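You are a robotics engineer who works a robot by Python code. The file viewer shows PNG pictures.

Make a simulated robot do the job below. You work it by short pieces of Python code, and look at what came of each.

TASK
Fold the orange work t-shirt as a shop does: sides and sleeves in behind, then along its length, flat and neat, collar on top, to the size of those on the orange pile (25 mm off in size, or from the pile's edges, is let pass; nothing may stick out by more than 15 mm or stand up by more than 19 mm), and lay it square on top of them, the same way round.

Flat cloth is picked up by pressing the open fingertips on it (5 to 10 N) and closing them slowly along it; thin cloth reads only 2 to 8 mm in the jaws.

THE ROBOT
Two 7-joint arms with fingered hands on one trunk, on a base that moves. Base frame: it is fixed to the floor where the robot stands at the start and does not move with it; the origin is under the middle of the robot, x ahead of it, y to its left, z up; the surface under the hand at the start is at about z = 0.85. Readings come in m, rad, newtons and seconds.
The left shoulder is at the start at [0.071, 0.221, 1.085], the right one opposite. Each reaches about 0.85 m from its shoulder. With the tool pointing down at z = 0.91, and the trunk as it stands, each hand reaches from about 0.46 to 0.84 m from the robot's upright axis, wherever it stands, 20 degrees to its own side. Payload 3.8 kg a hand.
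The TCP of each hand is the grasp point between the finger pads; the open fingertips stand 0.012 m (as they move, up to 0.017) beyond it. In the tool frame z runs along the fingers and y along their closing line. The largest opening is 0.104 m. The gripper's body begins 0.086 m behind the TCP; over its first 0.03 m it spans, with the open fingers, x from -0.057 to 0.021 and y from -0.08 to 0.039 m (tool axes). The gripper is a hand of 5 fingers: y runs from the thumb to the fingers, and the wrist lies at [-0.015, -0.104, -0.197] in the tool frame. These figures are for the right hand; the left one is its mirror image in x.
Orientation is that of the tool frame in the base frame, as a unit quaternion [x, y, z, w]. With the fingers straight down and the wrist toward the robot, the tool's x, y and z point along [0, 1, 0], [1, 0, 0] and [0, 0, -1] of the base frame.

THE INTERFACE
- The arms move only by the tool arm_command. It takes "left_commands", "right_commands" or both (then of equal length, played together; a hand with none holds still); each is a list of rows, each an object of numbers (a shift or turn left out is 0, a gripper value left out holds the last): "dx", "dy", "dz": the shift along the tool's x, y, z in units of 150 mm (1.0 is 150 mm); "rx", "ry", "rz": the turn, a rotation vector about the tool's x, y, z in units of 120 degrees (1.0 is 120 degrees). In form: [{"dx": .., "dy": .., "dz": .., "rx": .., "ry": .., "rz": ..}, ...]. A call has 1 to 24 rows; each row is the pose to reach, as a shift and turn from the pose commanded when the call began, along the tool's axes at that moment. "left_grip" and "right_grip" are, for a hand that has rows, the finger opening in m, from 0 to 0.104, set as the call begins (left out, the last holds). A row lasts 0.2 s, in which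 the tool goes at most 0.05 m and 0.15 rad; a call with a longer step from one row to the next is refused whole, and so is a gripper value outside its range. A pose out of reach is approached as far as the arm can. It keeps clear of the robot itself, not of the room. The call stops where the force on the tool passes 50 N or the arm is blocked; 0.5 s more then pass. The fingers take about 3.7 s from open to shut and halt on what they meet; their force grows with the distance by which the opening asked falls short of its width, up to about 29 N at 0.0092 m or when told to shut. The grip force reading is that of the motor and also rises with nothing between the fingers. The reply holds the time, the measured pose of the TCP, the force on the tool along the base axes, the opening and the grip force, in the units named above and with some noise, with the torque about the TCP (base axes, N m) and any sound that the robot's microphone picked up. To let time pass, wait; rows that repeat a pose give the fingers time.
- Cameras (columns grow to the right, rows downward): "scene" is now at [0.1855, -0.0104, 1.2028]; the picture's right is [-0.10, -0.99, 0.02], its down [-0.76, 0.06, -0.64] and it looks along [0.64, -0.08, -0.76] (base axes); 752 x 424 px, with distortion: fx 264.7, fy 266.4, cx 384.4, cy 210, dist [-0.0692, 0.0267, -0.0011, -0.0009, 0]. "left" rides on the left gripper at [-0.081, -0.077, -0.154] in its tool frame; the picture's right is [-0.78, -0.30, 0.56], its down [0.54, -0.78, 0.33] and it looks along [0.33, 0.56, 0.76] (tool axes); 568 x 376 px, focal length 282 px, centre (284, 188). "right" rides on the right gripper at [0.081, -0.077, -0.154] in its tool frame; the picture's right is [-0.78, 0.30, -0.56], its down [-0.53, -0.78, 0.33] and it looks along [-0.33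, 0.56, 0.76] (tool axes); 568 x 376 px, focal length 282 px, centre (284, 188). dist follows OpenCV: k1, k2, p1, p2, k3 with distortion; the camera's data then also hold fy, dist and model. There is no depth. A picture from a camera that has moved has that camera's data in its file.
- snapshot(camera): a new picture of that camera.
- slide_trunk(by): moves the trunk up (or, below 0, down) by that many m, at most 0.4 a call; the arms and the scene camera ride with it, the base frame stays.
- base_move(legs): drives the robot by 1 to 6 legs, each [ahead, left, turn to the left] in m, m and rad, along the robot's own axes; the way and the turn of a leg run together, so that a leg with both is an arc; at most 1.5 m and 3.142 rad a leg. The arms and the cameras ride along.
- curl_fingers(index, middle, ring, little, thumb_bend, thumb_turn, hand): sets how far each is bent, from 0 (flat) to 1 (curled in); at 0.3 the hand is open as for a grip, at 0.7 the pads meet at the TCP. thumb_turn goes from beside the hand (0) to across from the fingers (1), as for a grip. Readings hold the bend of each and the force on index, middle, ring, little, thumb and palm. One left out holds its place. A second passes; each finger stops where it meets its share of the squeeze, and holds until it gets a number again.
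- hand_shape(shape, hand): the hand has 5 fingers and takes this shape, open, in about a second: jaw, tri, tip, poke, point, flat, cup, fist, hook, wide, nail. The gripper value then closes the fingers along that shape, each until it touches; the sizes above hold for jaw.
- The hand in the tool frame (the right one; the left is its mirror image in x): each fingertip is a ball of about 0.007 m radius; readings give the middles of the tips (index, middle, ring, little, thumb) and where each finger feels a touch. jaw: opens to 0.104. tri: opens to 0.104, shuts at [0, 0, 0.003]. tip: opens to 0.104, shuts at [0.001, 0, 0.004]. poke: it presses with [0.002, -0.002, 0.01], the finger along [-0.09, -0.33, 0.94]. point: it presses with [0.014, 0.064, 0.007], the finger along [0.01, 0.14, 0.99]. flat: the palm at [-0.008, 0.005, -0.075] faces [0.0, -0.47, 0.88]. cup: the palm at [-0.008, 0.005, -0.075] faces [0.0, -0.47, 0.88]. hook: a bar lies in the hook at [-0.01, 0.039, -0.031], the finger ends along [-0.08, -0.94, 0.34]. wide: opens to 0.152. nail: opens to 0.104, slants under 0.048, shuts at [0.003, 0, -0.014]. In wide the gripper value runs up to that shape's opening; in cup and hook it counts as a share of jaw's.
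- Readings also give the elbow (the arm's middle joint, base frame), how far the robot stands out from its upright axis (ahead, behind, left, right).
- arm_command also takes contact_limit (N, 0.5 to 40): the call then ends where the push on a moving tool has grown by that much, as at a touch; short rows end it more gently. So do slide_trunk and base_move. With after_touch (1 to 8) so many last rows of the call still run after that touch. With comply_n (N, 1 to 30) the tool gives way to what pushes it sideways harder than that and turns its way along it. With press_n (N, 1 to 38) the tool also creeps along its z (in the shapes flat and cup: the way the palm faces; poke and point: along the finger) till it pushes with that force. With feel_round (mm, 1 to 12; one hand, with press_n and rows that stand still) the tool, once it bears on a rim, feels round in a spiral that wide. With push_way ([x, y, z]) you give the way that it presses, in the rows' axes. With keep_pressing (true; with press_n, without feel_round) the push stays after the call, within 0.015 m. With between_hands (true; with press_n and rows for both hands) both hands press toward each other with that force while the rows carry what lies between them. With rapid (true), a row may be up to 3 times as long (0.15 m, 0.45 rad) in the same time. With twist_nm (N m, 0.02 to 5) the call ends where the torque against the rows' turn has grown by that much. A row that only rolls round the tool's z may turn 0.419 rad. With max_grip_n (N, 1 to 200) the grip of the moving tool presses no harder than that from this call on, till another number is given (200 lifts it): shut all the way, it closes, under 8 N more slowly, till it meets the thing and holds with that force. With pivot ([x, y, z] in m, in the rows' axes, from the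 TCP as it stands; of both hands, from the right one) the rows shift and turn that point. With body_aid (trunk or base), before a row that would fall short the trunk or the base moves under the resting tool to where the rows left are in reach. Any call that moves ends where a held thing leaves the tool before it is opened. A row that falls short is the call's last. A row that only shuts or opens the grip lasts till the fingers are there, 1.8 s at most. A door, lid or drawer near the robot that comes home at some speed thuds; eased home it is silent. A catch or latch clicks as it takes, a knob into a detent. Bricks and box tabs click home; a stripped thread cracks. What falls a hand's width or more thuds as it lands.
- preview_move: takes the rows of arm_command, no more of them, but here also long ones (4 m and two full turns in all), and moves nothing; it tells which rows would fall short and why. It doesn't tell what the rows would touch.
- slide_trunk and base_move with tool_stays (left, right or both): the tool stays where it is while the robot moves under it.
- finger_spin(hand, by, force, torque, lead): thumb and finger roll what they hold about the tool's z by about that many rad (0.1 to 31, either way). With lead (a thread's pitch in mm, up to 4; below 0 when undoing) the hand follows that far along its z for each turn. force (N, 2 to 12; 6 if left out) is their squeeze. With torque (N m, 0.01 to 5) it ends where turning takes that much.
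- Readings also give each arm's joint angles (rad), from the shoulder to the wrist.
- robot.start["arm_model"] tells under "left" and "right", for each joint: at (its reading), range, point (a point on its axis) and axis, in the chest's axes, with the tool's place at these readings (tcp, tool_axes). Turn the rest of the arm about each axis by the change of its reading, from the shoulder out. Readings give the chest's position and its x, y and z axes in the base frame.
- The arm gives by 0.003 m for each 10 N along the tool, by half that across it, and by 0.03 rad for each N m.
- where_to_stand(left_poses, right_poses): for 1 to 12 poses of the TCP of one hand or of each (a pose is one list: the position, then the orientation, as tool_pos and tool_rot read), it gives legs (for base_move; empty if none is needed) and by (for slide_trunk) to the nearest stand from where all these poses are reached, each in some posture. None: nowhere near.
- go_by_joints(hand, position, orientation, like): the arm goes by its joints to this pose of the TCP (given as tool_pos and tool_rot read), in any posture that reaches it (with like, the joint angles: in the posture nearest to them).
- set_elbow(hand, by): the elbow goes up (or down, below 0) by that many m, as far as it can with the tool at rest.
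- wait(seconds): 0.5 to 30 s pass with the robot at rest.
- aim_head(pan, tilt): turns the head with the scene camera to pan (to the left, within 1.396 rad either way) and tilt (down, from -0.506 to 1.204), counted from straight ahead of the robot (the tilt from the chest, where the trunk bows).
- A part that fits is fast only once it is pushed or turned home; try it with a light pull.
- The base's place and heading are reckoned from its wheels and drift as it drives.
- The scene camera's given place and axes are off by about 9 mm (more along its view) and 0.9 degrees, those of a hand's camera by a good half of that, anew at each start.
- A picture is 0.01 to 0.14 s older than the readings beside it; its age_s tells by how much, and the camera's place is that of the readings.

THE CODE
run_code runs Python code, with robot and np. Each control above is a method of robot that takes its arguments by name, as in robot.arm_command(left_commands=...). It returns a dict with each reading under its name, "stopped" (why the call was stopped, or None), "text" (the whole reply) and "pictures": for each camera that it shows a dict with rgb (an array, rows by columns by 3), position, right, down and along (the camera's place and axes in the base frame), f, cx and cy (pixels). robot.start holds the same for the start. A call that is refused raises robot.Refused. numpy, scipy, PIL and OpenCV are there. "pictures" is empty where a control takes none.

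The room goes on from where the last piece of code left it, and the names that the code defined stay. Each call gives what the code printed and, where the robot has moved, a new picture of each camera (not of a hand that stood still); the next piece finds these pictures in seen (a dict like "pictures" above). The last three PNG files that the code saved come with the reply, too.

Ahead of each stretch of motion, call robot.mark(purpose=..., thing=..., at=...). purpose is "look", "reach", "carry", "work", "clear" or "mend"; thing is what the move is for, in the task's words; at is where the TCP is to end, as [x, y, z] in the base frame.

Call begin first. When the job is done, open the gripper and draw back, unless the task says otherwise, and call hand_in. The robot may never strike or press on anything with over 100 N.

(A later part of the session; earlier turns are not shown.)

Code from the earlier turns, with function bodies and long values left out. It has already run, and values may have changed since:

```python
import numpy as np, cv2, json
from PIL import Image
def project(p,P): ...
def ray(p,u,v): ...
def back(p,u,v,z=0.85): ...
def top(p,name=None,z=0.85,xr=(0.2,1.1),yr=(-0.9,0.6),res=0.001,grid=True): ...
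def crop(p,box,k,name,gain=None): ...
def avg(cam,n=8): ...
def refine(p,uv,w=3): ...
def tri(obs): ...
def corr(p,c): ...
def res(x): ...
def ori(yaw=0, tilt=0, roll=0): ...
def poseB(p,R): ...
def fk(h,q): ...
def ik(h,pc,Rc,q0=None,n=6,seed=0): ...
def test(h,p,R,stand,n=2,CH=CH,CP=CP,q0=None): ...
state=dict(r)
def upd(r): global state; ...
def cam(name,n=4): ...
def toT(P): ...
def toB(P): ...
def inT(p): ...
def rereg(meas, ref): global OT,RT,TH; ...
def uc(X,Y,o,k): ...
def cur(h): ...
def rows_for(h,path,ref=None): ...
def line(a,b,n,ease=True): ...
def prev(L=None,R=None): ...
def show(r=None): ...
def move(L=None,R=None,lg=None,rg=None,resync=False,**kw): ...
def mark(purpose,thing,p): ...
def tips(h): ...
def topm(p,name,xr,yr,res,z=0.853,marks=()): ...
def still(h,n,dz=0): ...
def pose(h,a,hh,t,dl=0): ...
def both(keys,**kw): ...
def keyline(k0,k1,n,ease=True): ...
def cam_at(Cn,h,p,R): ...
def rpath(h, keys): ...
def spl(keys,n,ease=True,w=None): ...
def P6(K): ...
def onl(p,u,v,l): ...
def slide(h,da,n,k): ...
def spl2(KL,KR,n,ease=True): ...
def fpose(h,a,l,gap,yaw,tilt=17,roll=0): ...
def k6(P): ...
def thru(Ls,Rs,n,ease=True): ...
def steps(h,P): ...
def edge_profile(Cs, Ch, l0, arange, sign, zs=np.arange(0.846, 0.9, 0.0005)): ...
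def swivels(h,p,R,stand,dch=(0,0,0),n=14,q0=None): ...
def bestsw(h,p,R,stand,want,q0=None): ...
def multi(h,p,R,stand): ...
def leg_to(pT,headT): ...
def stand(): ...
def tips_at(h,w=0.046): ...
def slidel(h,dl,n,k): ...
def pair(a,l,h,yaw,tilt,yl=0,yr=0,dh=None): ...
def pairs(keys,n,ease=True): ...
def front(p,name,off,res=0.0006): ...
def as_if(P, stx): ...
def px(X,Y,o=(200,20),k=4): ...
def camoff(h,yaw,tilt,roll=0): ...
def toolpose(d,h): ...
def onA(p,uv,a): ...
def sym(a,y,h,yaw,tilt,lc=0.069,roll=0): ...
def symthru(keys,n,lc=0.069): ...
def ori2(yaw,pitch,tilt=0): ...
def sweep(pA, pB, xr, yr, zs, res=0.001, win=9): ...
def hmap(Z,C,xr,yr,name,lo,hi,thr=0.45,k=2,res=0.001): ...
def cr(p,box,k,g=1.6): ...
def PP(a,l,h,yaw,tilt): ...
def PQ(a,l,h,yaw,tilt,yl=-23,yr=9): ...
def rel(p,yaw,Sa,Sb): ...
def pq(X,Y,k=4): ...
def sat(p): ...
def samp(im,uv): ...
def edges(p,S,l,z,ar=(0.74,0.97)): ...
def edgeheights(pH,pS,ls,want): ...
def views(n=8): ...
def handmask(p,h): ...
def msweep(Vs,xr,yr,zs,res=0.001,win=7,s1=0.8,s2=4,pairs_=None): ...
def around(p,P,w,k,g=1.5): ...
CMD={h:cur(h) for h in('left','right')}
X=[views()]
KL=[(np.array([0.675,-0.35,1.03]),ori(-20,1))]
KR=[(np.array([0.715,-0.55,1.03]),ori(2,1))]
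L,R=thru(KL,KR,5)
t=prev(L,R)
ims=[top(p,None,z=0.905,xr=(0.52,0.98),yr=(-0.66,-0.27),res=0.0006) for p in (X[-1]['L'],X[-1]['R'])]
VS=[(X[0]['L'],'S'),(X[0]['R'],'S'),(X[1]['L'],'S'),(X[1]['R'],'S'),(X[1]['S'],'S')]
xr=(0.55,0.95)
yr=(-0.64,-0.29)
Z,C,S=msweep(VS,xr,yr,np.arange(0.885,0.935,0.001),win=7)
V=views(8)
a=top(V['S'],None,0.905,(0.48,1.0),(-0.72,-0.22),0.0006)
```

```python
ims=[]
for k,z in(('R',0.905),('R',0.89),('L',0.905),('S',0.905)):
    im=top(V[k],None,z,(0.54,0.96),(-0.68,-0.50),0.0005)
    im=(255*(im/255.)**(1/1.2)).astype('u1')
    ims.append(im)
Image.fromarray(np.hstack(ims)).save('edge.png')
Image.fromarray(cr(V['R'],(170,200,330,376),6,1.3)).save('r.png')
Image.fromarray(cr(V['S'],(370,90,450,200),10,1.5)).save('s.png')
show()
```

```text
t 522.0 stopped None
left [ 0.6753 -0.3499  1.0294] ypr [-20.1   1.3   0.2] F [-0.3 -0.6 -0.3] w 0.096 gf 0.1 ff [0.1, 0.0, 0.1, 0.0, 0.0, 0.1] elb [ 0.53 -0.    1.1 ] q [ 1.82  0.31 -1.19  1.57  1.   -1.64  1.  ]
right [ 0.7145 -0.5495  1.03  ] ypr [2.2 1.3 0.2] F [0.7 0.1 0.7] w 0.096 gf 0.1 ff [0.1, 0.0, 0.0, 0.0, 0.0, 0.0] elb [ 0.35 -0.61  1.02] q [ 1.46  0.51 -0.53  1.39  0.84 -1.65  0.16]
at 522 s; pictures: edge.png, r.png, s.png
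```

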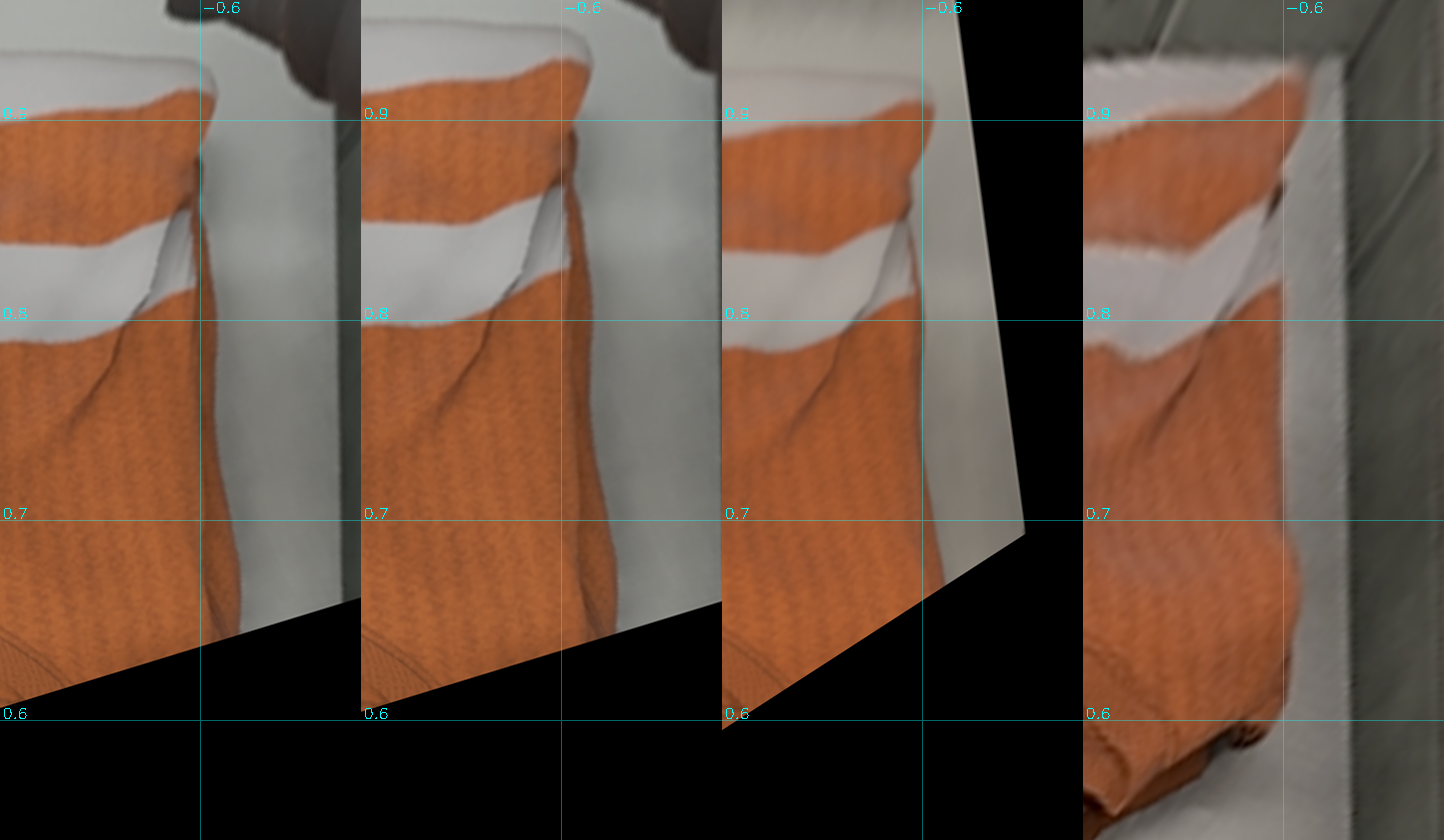

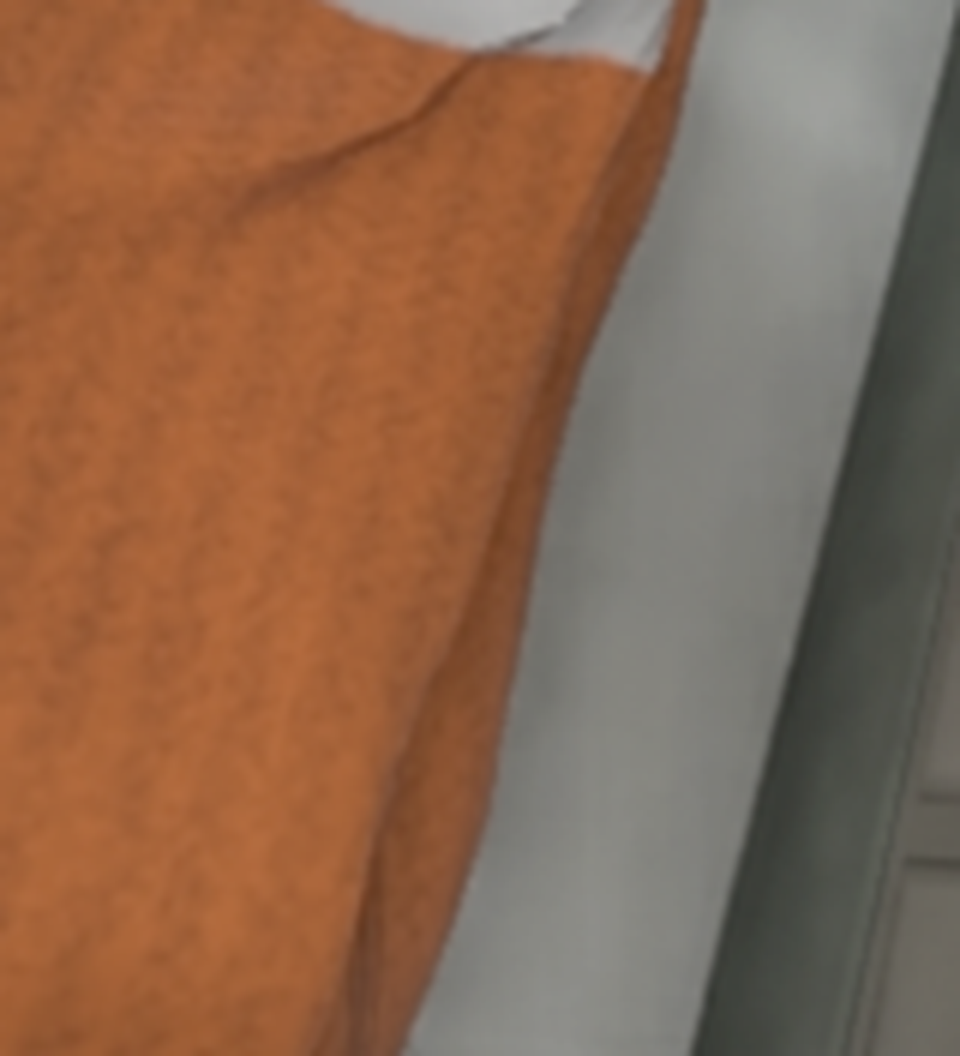

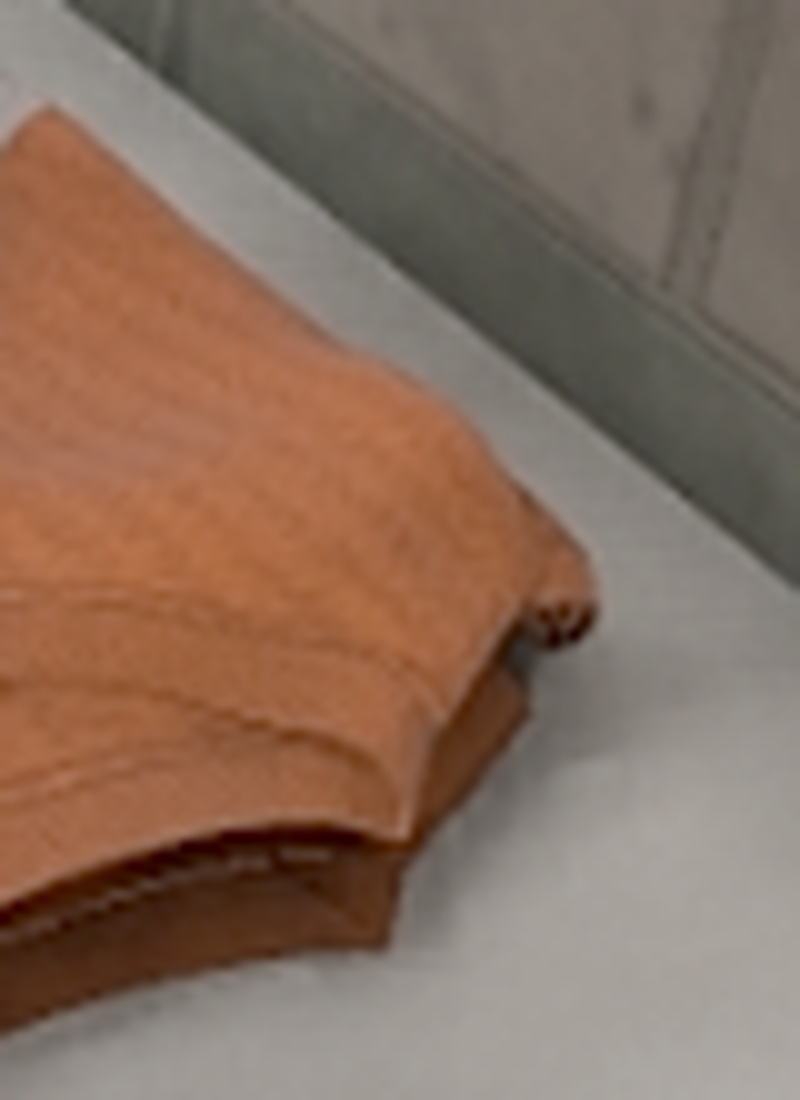

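```python
print(np.round(state['right_fingertips'],3)); print({k:v for k,v in state.items() if 'bend' in k or 'curl' in k})
print(stand())
lg=leg_to((-0.005,-0.165),np.radians(-13.1)); print(lg)
mark('reach','orange work t-shirt',np.array([0.60,-0.522,1.03]))
r=upd(robot.base_move(legs=[lg])); CMD={h:cur(h) for h in('left','right')}
show(); print(stand())
V=views(8)
ims=[]
for k,z in(('R',0.905),('R',0.885),('L',0.905),('S',0.905)):
    im=top(V[k],None,z,(0.54,0.96),(-0.68,-0.50),0.0005)
    im=(255*(im/255.)**(1/1.2)).astype('u1')
    ims.append(im)
Image.fromarray(np.hstack(ims)).save('edge.png')
for k in 'SLR': print(k, V[k]['position'].round(3))
```

```text
[[ 0.012  0.096 -0.025]
 [-0.01   0.106 -0.019]
 [-0.032  0.098 -0.024]
 [-0.054  0.071 -0.032]
 [ 0.041  0.056 -0.048]]
{'left_bend': [0.0, 0.0, 0.0, 0.01, 0.7, 0.0], 'right_bend': [0.0, 0.0, 0.0, 0.04, 0.32, 0.0]}
(0.11121392955305111, -0.1938329535660038, -13.11223942103382)
[-0.11972478673722328, 0.001729777080154047, 0.00021361819557808026]
t 523.4 stopped None
left [ 0.5626 -0.3222  1.027 ] ypr [-20.1   1.    0.2] F [-0.2 -0.9 -0.2] w 0.096 gf 0.0 ff [0.1, 0.0, 0.1, 0.0, 0.1, 0.1] elb [0.41 0.03 1.1 ] q [ 1.82  0.3  -1.19  1.56  1.   -1.64  1.  ]
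right [ 0.6019 -0.522   1.0274] ypr [2.3 1.  0.2] F [0.6 0.  0.3] w 0.096 gf 0.1 ff [0.0, 0.0, 0.0, 0.1, 0.0, 0.0] elb [ 0.24 -0.58  1.02] q [ 1.46  0.5  -0.53  1.38  0.84 -1.65  0.16]
(-0.005895407793994348, -0.16623199151509138, -13.284126759573068)
S [ 0.171 -0.239  1.201]
L [ 0.459 -0.37   1.175]
R [ 0.522 -0.448  1.182]
at 523 s; pictures: scene, right, left, edge.png
```

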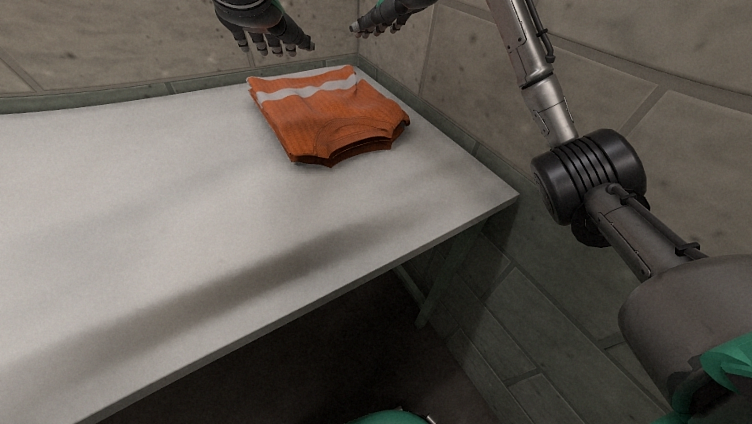

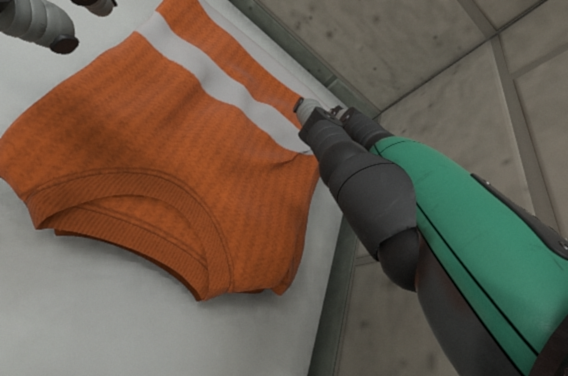

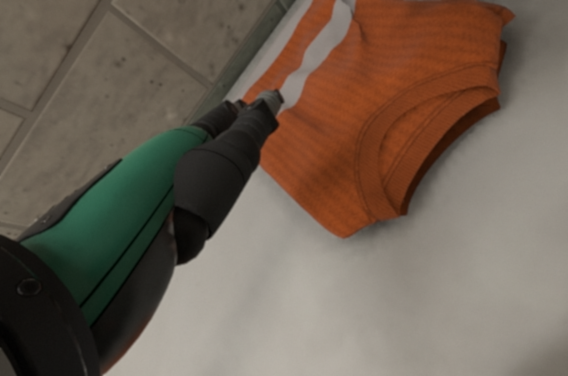

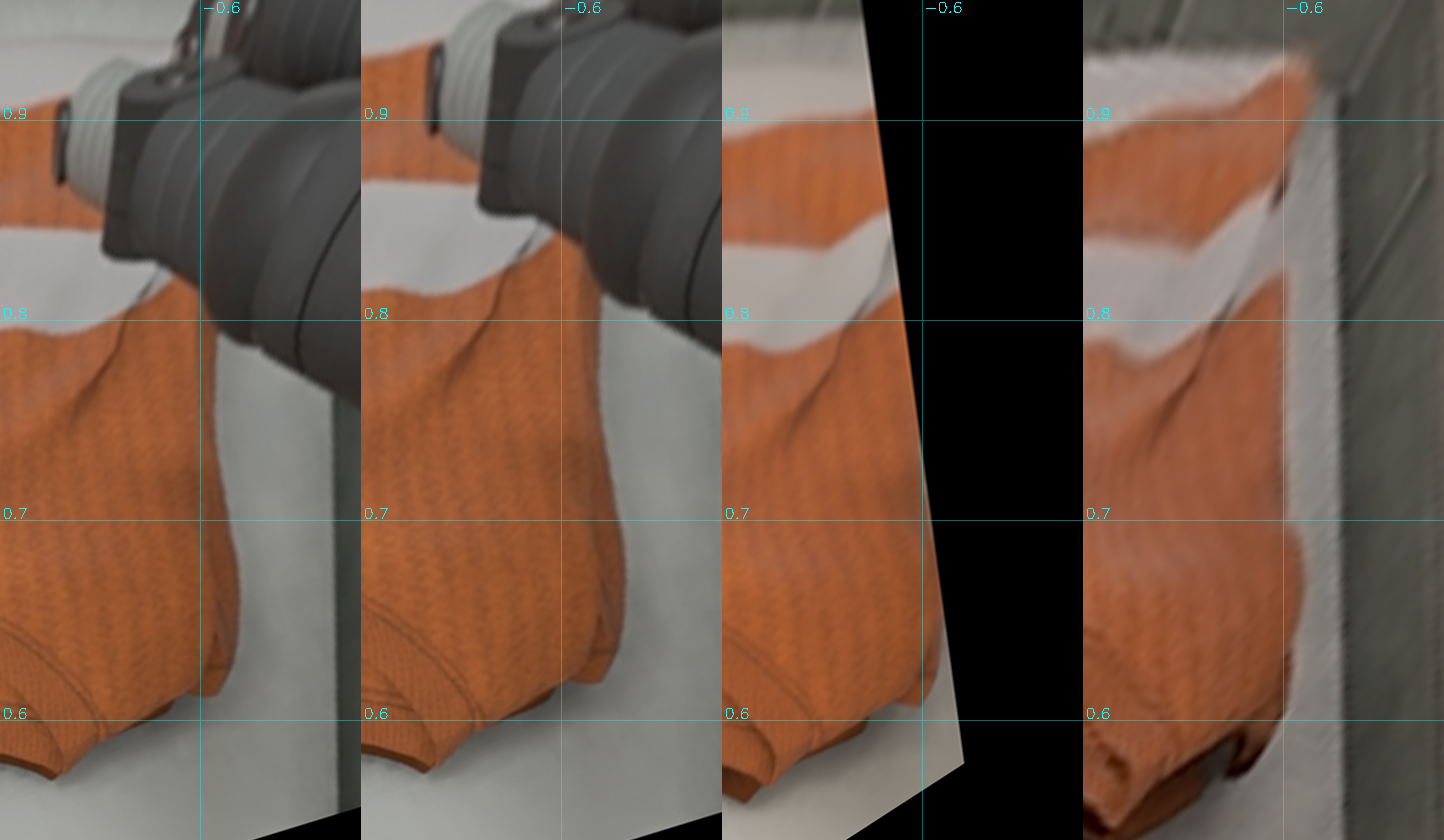

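```python
def ispic(x): return isinstance(x,dict) and 'rgb' in x and 'position' in x
def walk(x,path,d=0):
    if ispic(x): yield path,x
    elif d<3 and isinstance(x,dict):
        for k,v in list(x.items())[:30]:
            yield from walk(v,path+f'[{k!r}]',d+1)
    elif d<3 and isinstance(x,(list,tuple)) and len(x)<30:
        for i,v in enumerate(x):
            yield from walk(v,path+f'[{i}]',d+1)
PICS=[]
ids=set()
for n,v in list(globals().items()):
    if n.startswith('_') or n in('PICS','robot'): continue
    for p,x in walk(v,n):
        if id(x['rgb']) in ids: continue
        ids.add(id(x['rgb'])); PICS.append((p,x))
print(len(PICS))
for i,(p,x) in enumerate(PICS): print(i,p,np.round(x['position'],2),end=' | ')
import os,time
print(sorted([(round(time.time()-os.path.getmtime(f)),f) for f in os.listdir('.') if f.endswith('png')])[:60])
```

```text
47
0 seen['scene'] [ 0.08 -0.28  1.2 ] | 1 seen['right'] [ 0.33 -0.6   1.18] | 2 seen['left'] [ 0.3  -0.51  1.18] | 3 S0['scene'] [ 0.19 -0.01  1.2 ] | 4 S0['right'] [ 0.44 -0.25  1.24] | 5 S0['left'] [ 0.38 -0.    1.3 ] | 6 c1 [ 0.16 -0.07  1.21] | 7 P[0] [ 0.18 -0.23  1.2 ] | 8 P[1] [ 0.18 -0.23  1.2 ] | 9 P[2] [ 0.18 -0.23  1.2 ] | 10 P[3] [ 0.18 -0.23  1.2 ] | 11 P[4] [ 0.18 -0.23  1.2 ] | 12 P[5] [ 0.18 -0.23  1.2 ] | 13 C_flat [0.21 0.11 1.21] | 14 CR [0.52 0.21 1.02] | 15 CL [0.59 0.21 1.02] | 16 CR_flat [ 0.47 -0.14  1.24] | 17 X[0]['S'] [ 0.28 -0.27  1.2 ] | 18 X[0]['L'] [ 0.69 -0.41  1.13] | 19 X[0]['R'] [ 0.71 -0.48  1.13] | 20 X[1]['S'] [ 0.28 -0.27  1.2 ] | 21 X[1]['L'] [ 0.57 -0.4   1.18] | 22 X[1]['R'] [ 0.63 -0.47  1.18] | 23 C_before [0.23 0.11 1.21] | 24 C_strip [0.23 0.11 1.21] | 25 pb [ 0.68 -0.04  1.02] | 26 C_hang [0.19 0.2  1.21] | 27 Cd [0.15 0.22 1.17] | 28 C_h2 [0.18 0.17 1.22] | 29 ps [0.05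 0.07 1.19] | 30 p1 [ 0.18 -0.24  1.22] | 31 C_pile2 [ 0.19 -0.17  1.21] | 32 pa [0.68 0.16 1.02] | 33 C_peel [ 0.28 -0.08  1.2 ] | 34 C_spread [0.28 0.08 1.19] | 35 pS [ 0.28 -0.27  1.2 ] | 36 pL [ 0.57 -0.4   1.16] | 37 pR [ 0.7  -0.48  1.12] | 38 pL0 [0.49 0.06 1.01] | 39 pR0 [ 0.5  -0.02  1.02] | 40 V['S'] [ 0.17 -0.24  1.2 ] | 41 V['L'] [ 0.46 -0.37  1.17] | 42 V['R'] [ 0.52 -0.45  1.18] | 43 W[0]['S'] [ 0.28 -0.27  1.2 ] | 44 W[0]['L'] [ 0.68 -0.4   1.12] | 45 W[0]['R'] [ 0.7  -0.48  1.12] | 46 W2[0]['S'] [ 0.28 -0.27  1.2 ] | [(93, 'edge.png'), (222, 'r.png'), (222, 's.png'), (233, 'lr.png'), (234, 's_top.png'), (290, 'c.png'), (290, 'h.png'), (6082, 'sc.png'), (6140, 't.png'), (6296, 'l.png'), (12832, 't0.png'), (12879, 'c0.png'), (13412, 'c1.png'), (13842, 'c2.png'), (16509, 't1.png'), (16659, 't2.png'), (16844, 'big.png'), (16869, 'start_left.png'), (16869, 'start_right.png'), (16869, 'start_scene.png')]
at 523 s; pictures: none, as the robot has not moved
```

```python
Image.fromarray(np.vstack([cr(V['S'],(235,55,425,180),7,1.7)])).save('s.png')
Image.fromarray(np.vstack([cr(V['L'],(240,0,540,260),4,1.7)])).save('l.png')
Image.fromarray(np.vstack([cr(V['R'],(0,120,340,330),4,1.7)])).save('r.png')
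```

```text
at 523 s; pictures: s.png, l.png, r.png
```

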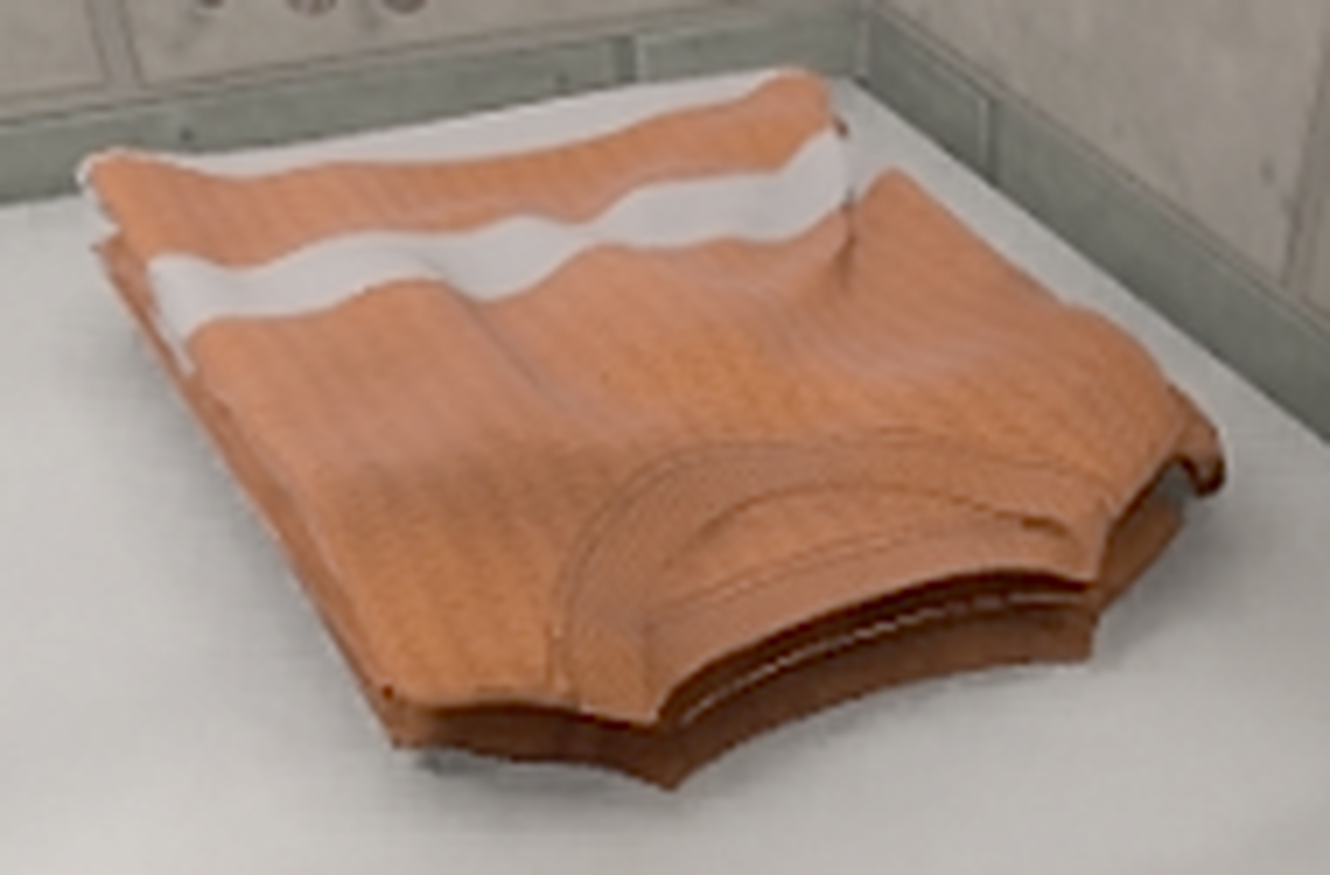

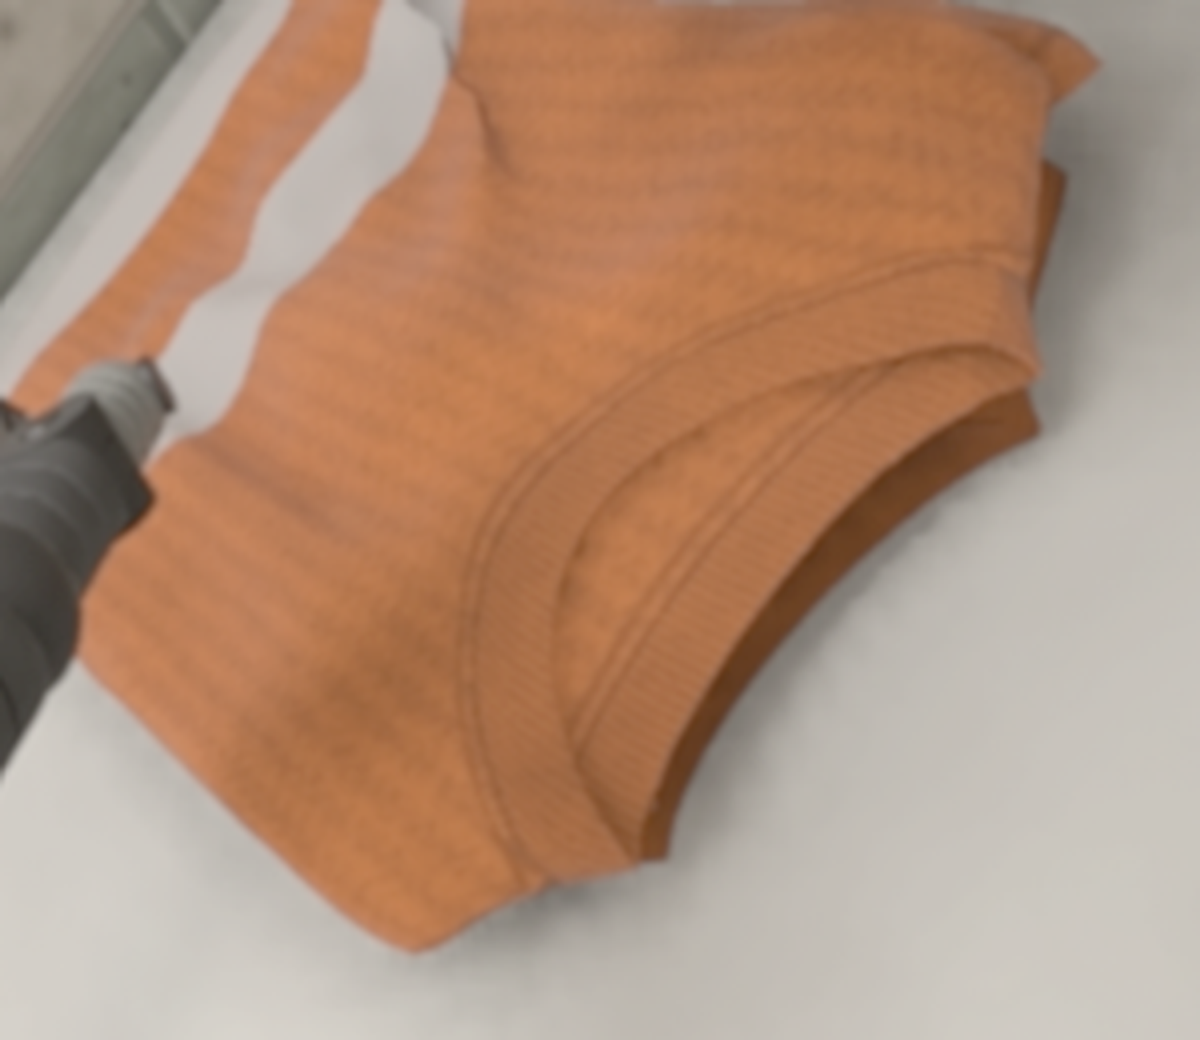

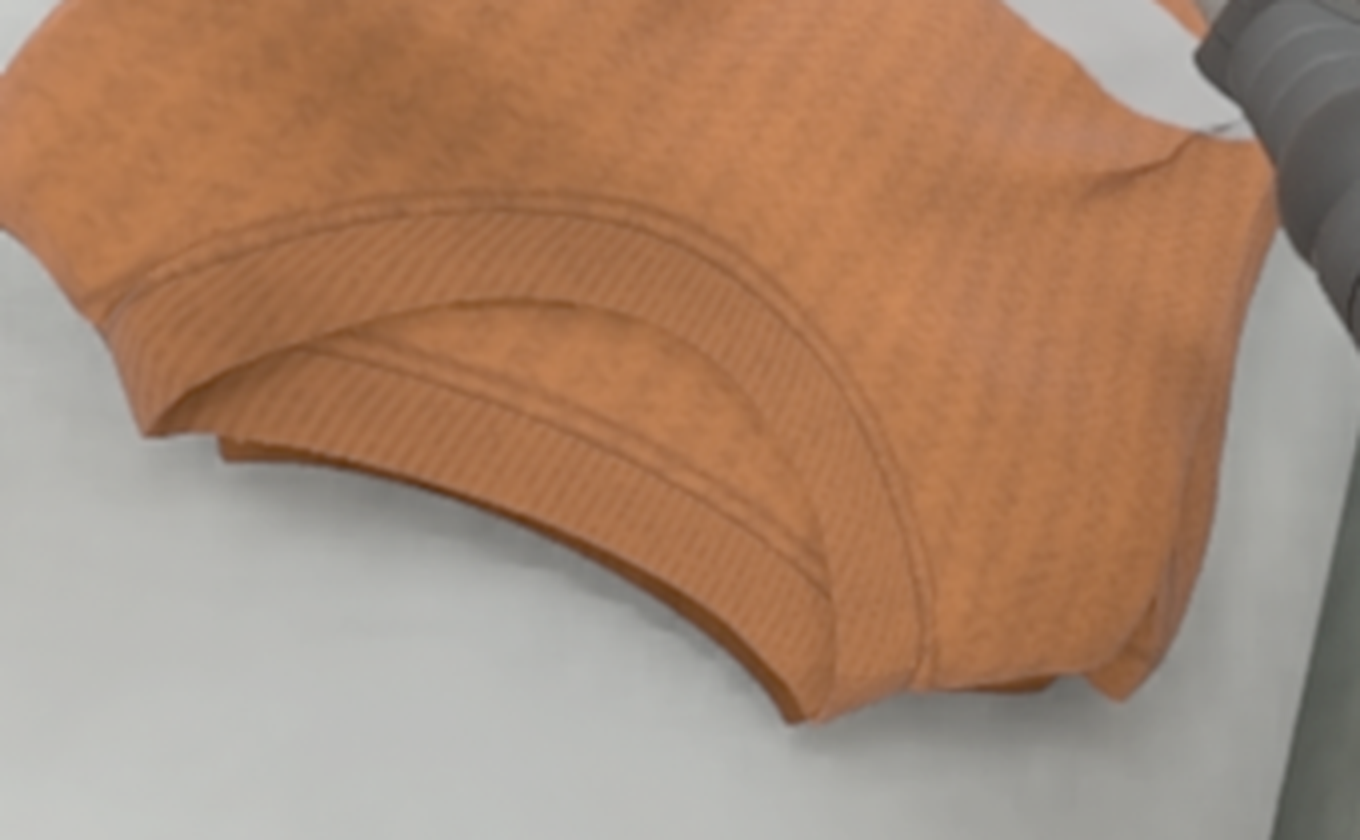

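```python
Wp=[fpose('left',0.615,-0.395,0.115,-24,9),fpose('left',0.598,-0.495,0.078,-29,13),fpose('left',0.596,-0.520,0.062,-30,13)]
P=thru(Wp,[CMD['right']]*3,12)[0]
print(steps('left',P)); t=prev(P); print(t)
def camp(h,p): return p[0]+p[1].apply([-0.081 if h=='left' else 0.081,-0.077,-0.154])
def wr(h,p): return p[0]+p[1].apply([0.015 if h=='left' else -0.015,-0.104,-0.197])
for p in P[::2]: print(camp('left',p).round(3),wr('left',p).round(3))
print(camp('right',CMD['right']).round(3),wr('right',CMD['right']).round(3),tips('right').round(3))
```

```text
(np.float64(0.025), 0.033)
every row is in reach
left fingertips at the last pose, as now bent (base frame): [[0.345, -0.702, 0.932], [0.371, -0.697, 0.931], [0.381, -0.676, 0.933], [0.382, -0.643, 0.939], [0.295, -0.686, 0.946]]
[ 0.45  -0.372  1.166] [ 0.456 -0.272  1.208]
[ 0.422 -0.378  1.13 ] [ 0.429 -0.278  1.17 ]
[ 0.397 -0.393  1.092] [ 0.405 -0.292  1.131]
[ 0.382 -0.421  1.064] [ 0.393 -0.32   1.101]
[ 0.373 -0.459  1.043] [ 0.387 -0.358  1.079]
[ 0.37  -0.487  1.025] [ 0.386 -0.386  1.061]
[ 0.519 -0.445  1.18 ] [ 0.495 -0.542  1.223] [[ 0.697 -0.506  1.054]
 [ 0.708 -0.528  1.048]
 [ 0.7   -0.55   1.053]
 [ 0.678 -0.574  1.062]
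 [ 0.655 -0.479  1.076]]
at 523 s; pictures: scene
```

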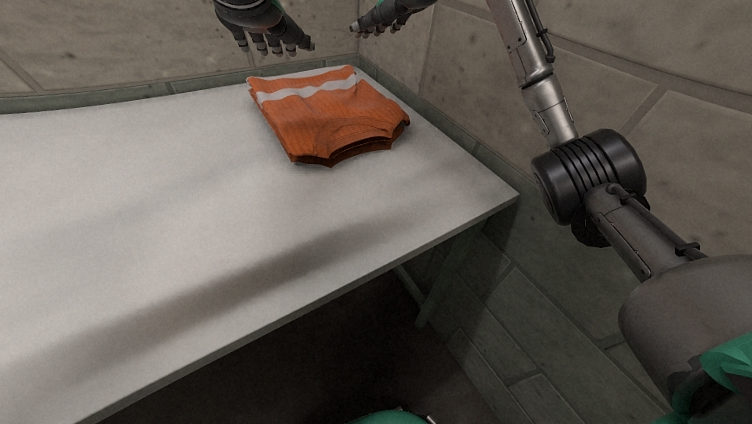

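```python
V0=V
mark('reach','orange work t-shirt',Wp[-1][0])
r=move(P); show(); print(tips('left').round(3))
V=views(6)
def edgeimg(V,name='edge.png',z=0.905):
    ims=[]
    for k in 'RS':
        im=top(V[k],None,z,(0.52,0.96),(-0.67,-0.28),0.0005)
        ims.append((255*(im/255.)**(1/1.3)).astype('u1'))
    Image.fromarray(np.hstack(ims)).save(name)
edgeimg(V)
Image.fromarray(cr(V['L'],(150,40,568,300),3,1.6)).save('l.png')
```

```text
t 526.4 stopped None
left [ 0.5024 -0.4802  0.8868] ypr [-30.1  13.2   0.2] F [-0.  -0.4 -0.3] w 0.096 gf 0.0 ff [0.1, 0.0, 0.1, 0.0, 0.1, 0.1] elb [ 0.39 -0.07  1.03] q [ 1.62 -0.02 -1.46  1.45  0.57 -1.32  1.22]
right [ 0.5989 -0.5214  1.0296] ypr [2.3 1.3 0.2] F [0.2 0.1 0.7] w 0.096 gf 0.0 ff [0.0, 0.1, 0.0, 0.0, 0.0, 0.0] elb [ 0.24 -0.58  1.02] q [ 1.46  0.5  -0.53  1.38  0.84 -1.65  0.16]
[[ 0.573 -0.535  0.932]
 [ 0.594 -0.521  0.931]
 [ 0.596 -0.498  0.933]
 [ 0.586 -0.465  0.94 ]
 [ 0.52  -0.538  0.945]]
at 526 s; pictures: scene, left, edge.png, l.png
```

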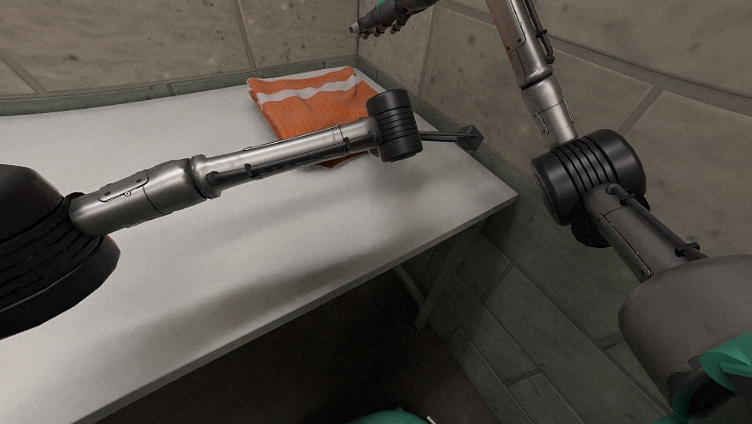

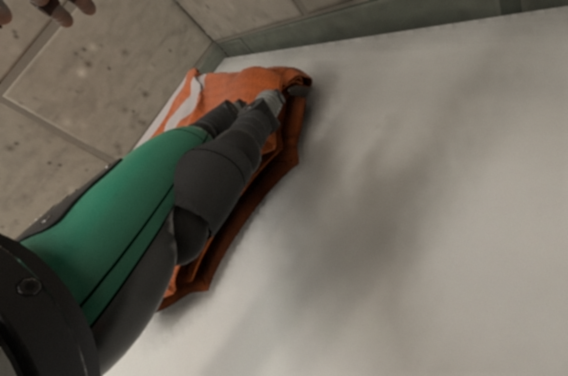

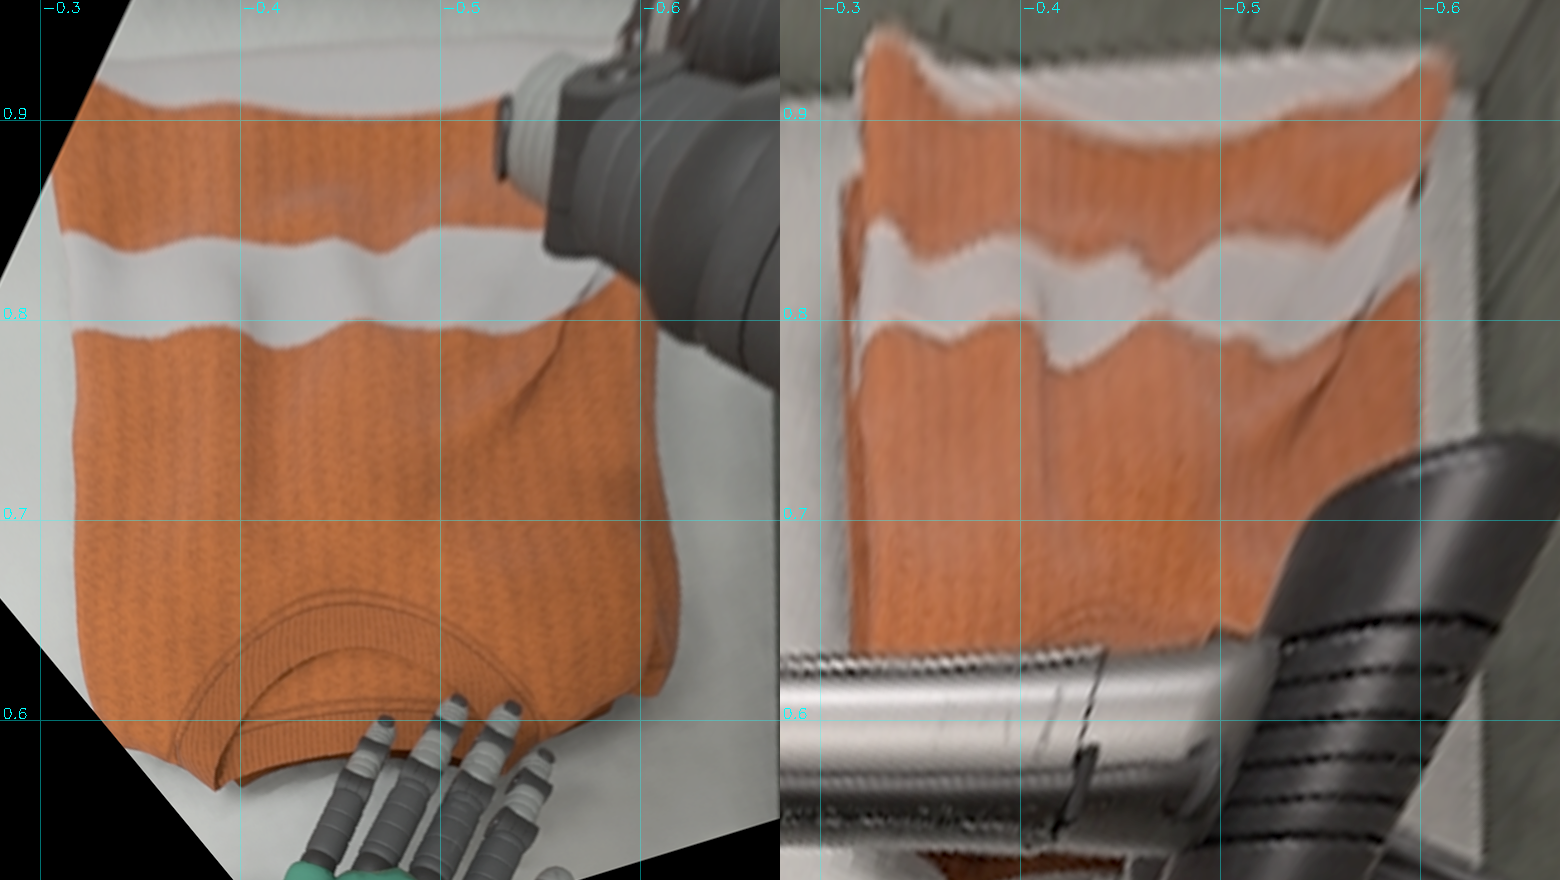

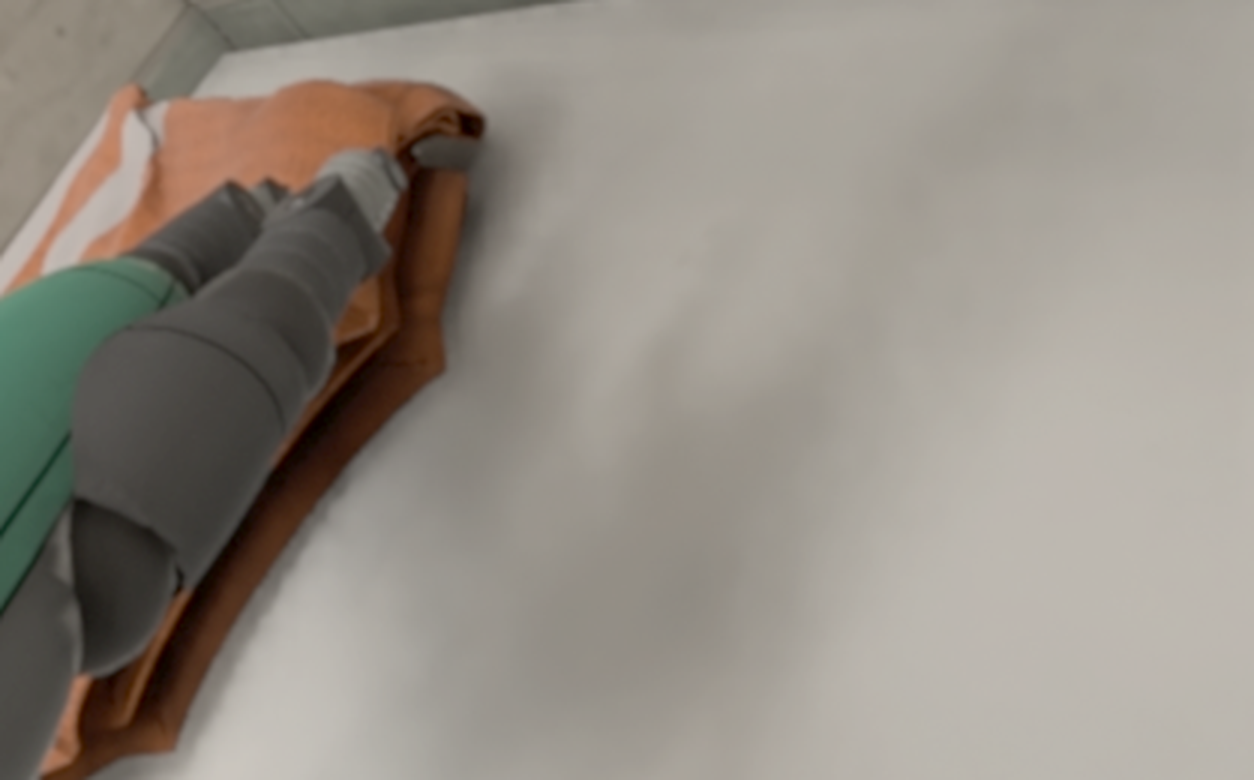

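```python
def T3(obs):
    A=np.zeros((3,3));b=np.zeros(3)
    for p,u,v in obs:
        d=ray(p,u,v); d=d/np.linalg.norm(d); M=np.eye(3)-np.outer(d,d); A+=M; b+=M@p['position']
    x=np.linalg.solve(A,b)
    return x.round(4),[tuple((project(p,x)[0]-[u,v]).round(1)) for p,u,v in obs]
print('hem',T3([(V['L'],311.3,82.3),(V0['R'],280.75,295),(V0['L'],515,15.5)]))
print('pile corner',T3([(V['L'],305,97.3),(V0['R'],261,292.5),(V0['L'],506.75,43.75)]))
print('pile Rtip',T3([(V['L'],150+444/3,40+371/3),(V0['R'],793/4,120+722/4),(V0['L'],240+1040/4,432/4)]))
print('shirt Rtip',T3([(V['L'],150+378/3,40+332/3),(V0['R'],820/4,120+720/4),(V0['L'],240+1040/4,372/4)]))
print('pile Ltip',T3([(V['L'],150+174/3,40+749/3),(V0['R'],224/4,120+461/4),(V0['L'],240+667/4,858/4)]))
print('shirt Ltip',T3([(V0['S'],235+658/7,55+720/7),(V0['R'],148/4,120+435/4),(V0['L'],240+636/4,860/4)]))
Image.fromarray(cr(V['L'],(220,50,330,130),12,1.9)).save('l.png')
Image.fromarray(cr(V['L'],(140,200,260,320),9,2.0)).save('l2.png')
```

```text
hem (array([ 0.6244, -0.6246,  0.871 ]), [(np.float64(1.4), np.float64(-6.1)), (np.float64(-2.5), np.float64(-1.6)), (np.float64(-1.4), np.float64(2.9))])
pile corner (array([ 0.6147, -0.6002,  0.8681]), [(np.float64(1.1), np.float64(-0.4)), (np.float64(-2.4), np.float64(-0.0)), (np.float64(-0.5), np.float64(-2.5))])
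pile Rtip (array([ 0.5786, -0.539 ,  0.8528]), [(np.float64(1.4), np.float64(-2.5)), (np.float64(-2.9), np.float64(0.1)), (np.float64(-1.3), np.float64(-0.7))])
shirt Rtip (array([ 0.5765, -0.5352,  0.8837]), [(np.float64(1.9), np.float64(-4.9)), (np.float64(-4.0), np.float64(-0.4)), (np.float64(-1.7), np.float64(0.5))])
pile Ltip (array([ 0.5749, -0.3927,  0.8519]), [(np.float64(-0.1), np.float64(0.8)), (np.float64(0.3), np.float64(0.8)), (np.float64(-0.7), np.float64(-0.5))])
shirt Ltip (array([ 0.5675, -0.3859,  0.8828]), [(np.float64(-1.8), np.float64(-0.5)), (np.float64(2.1), np.float64(2.6)), (np.float64(1.2), np.float64(0.2))])
at 526 s; pictures: l.png, l2.png
```

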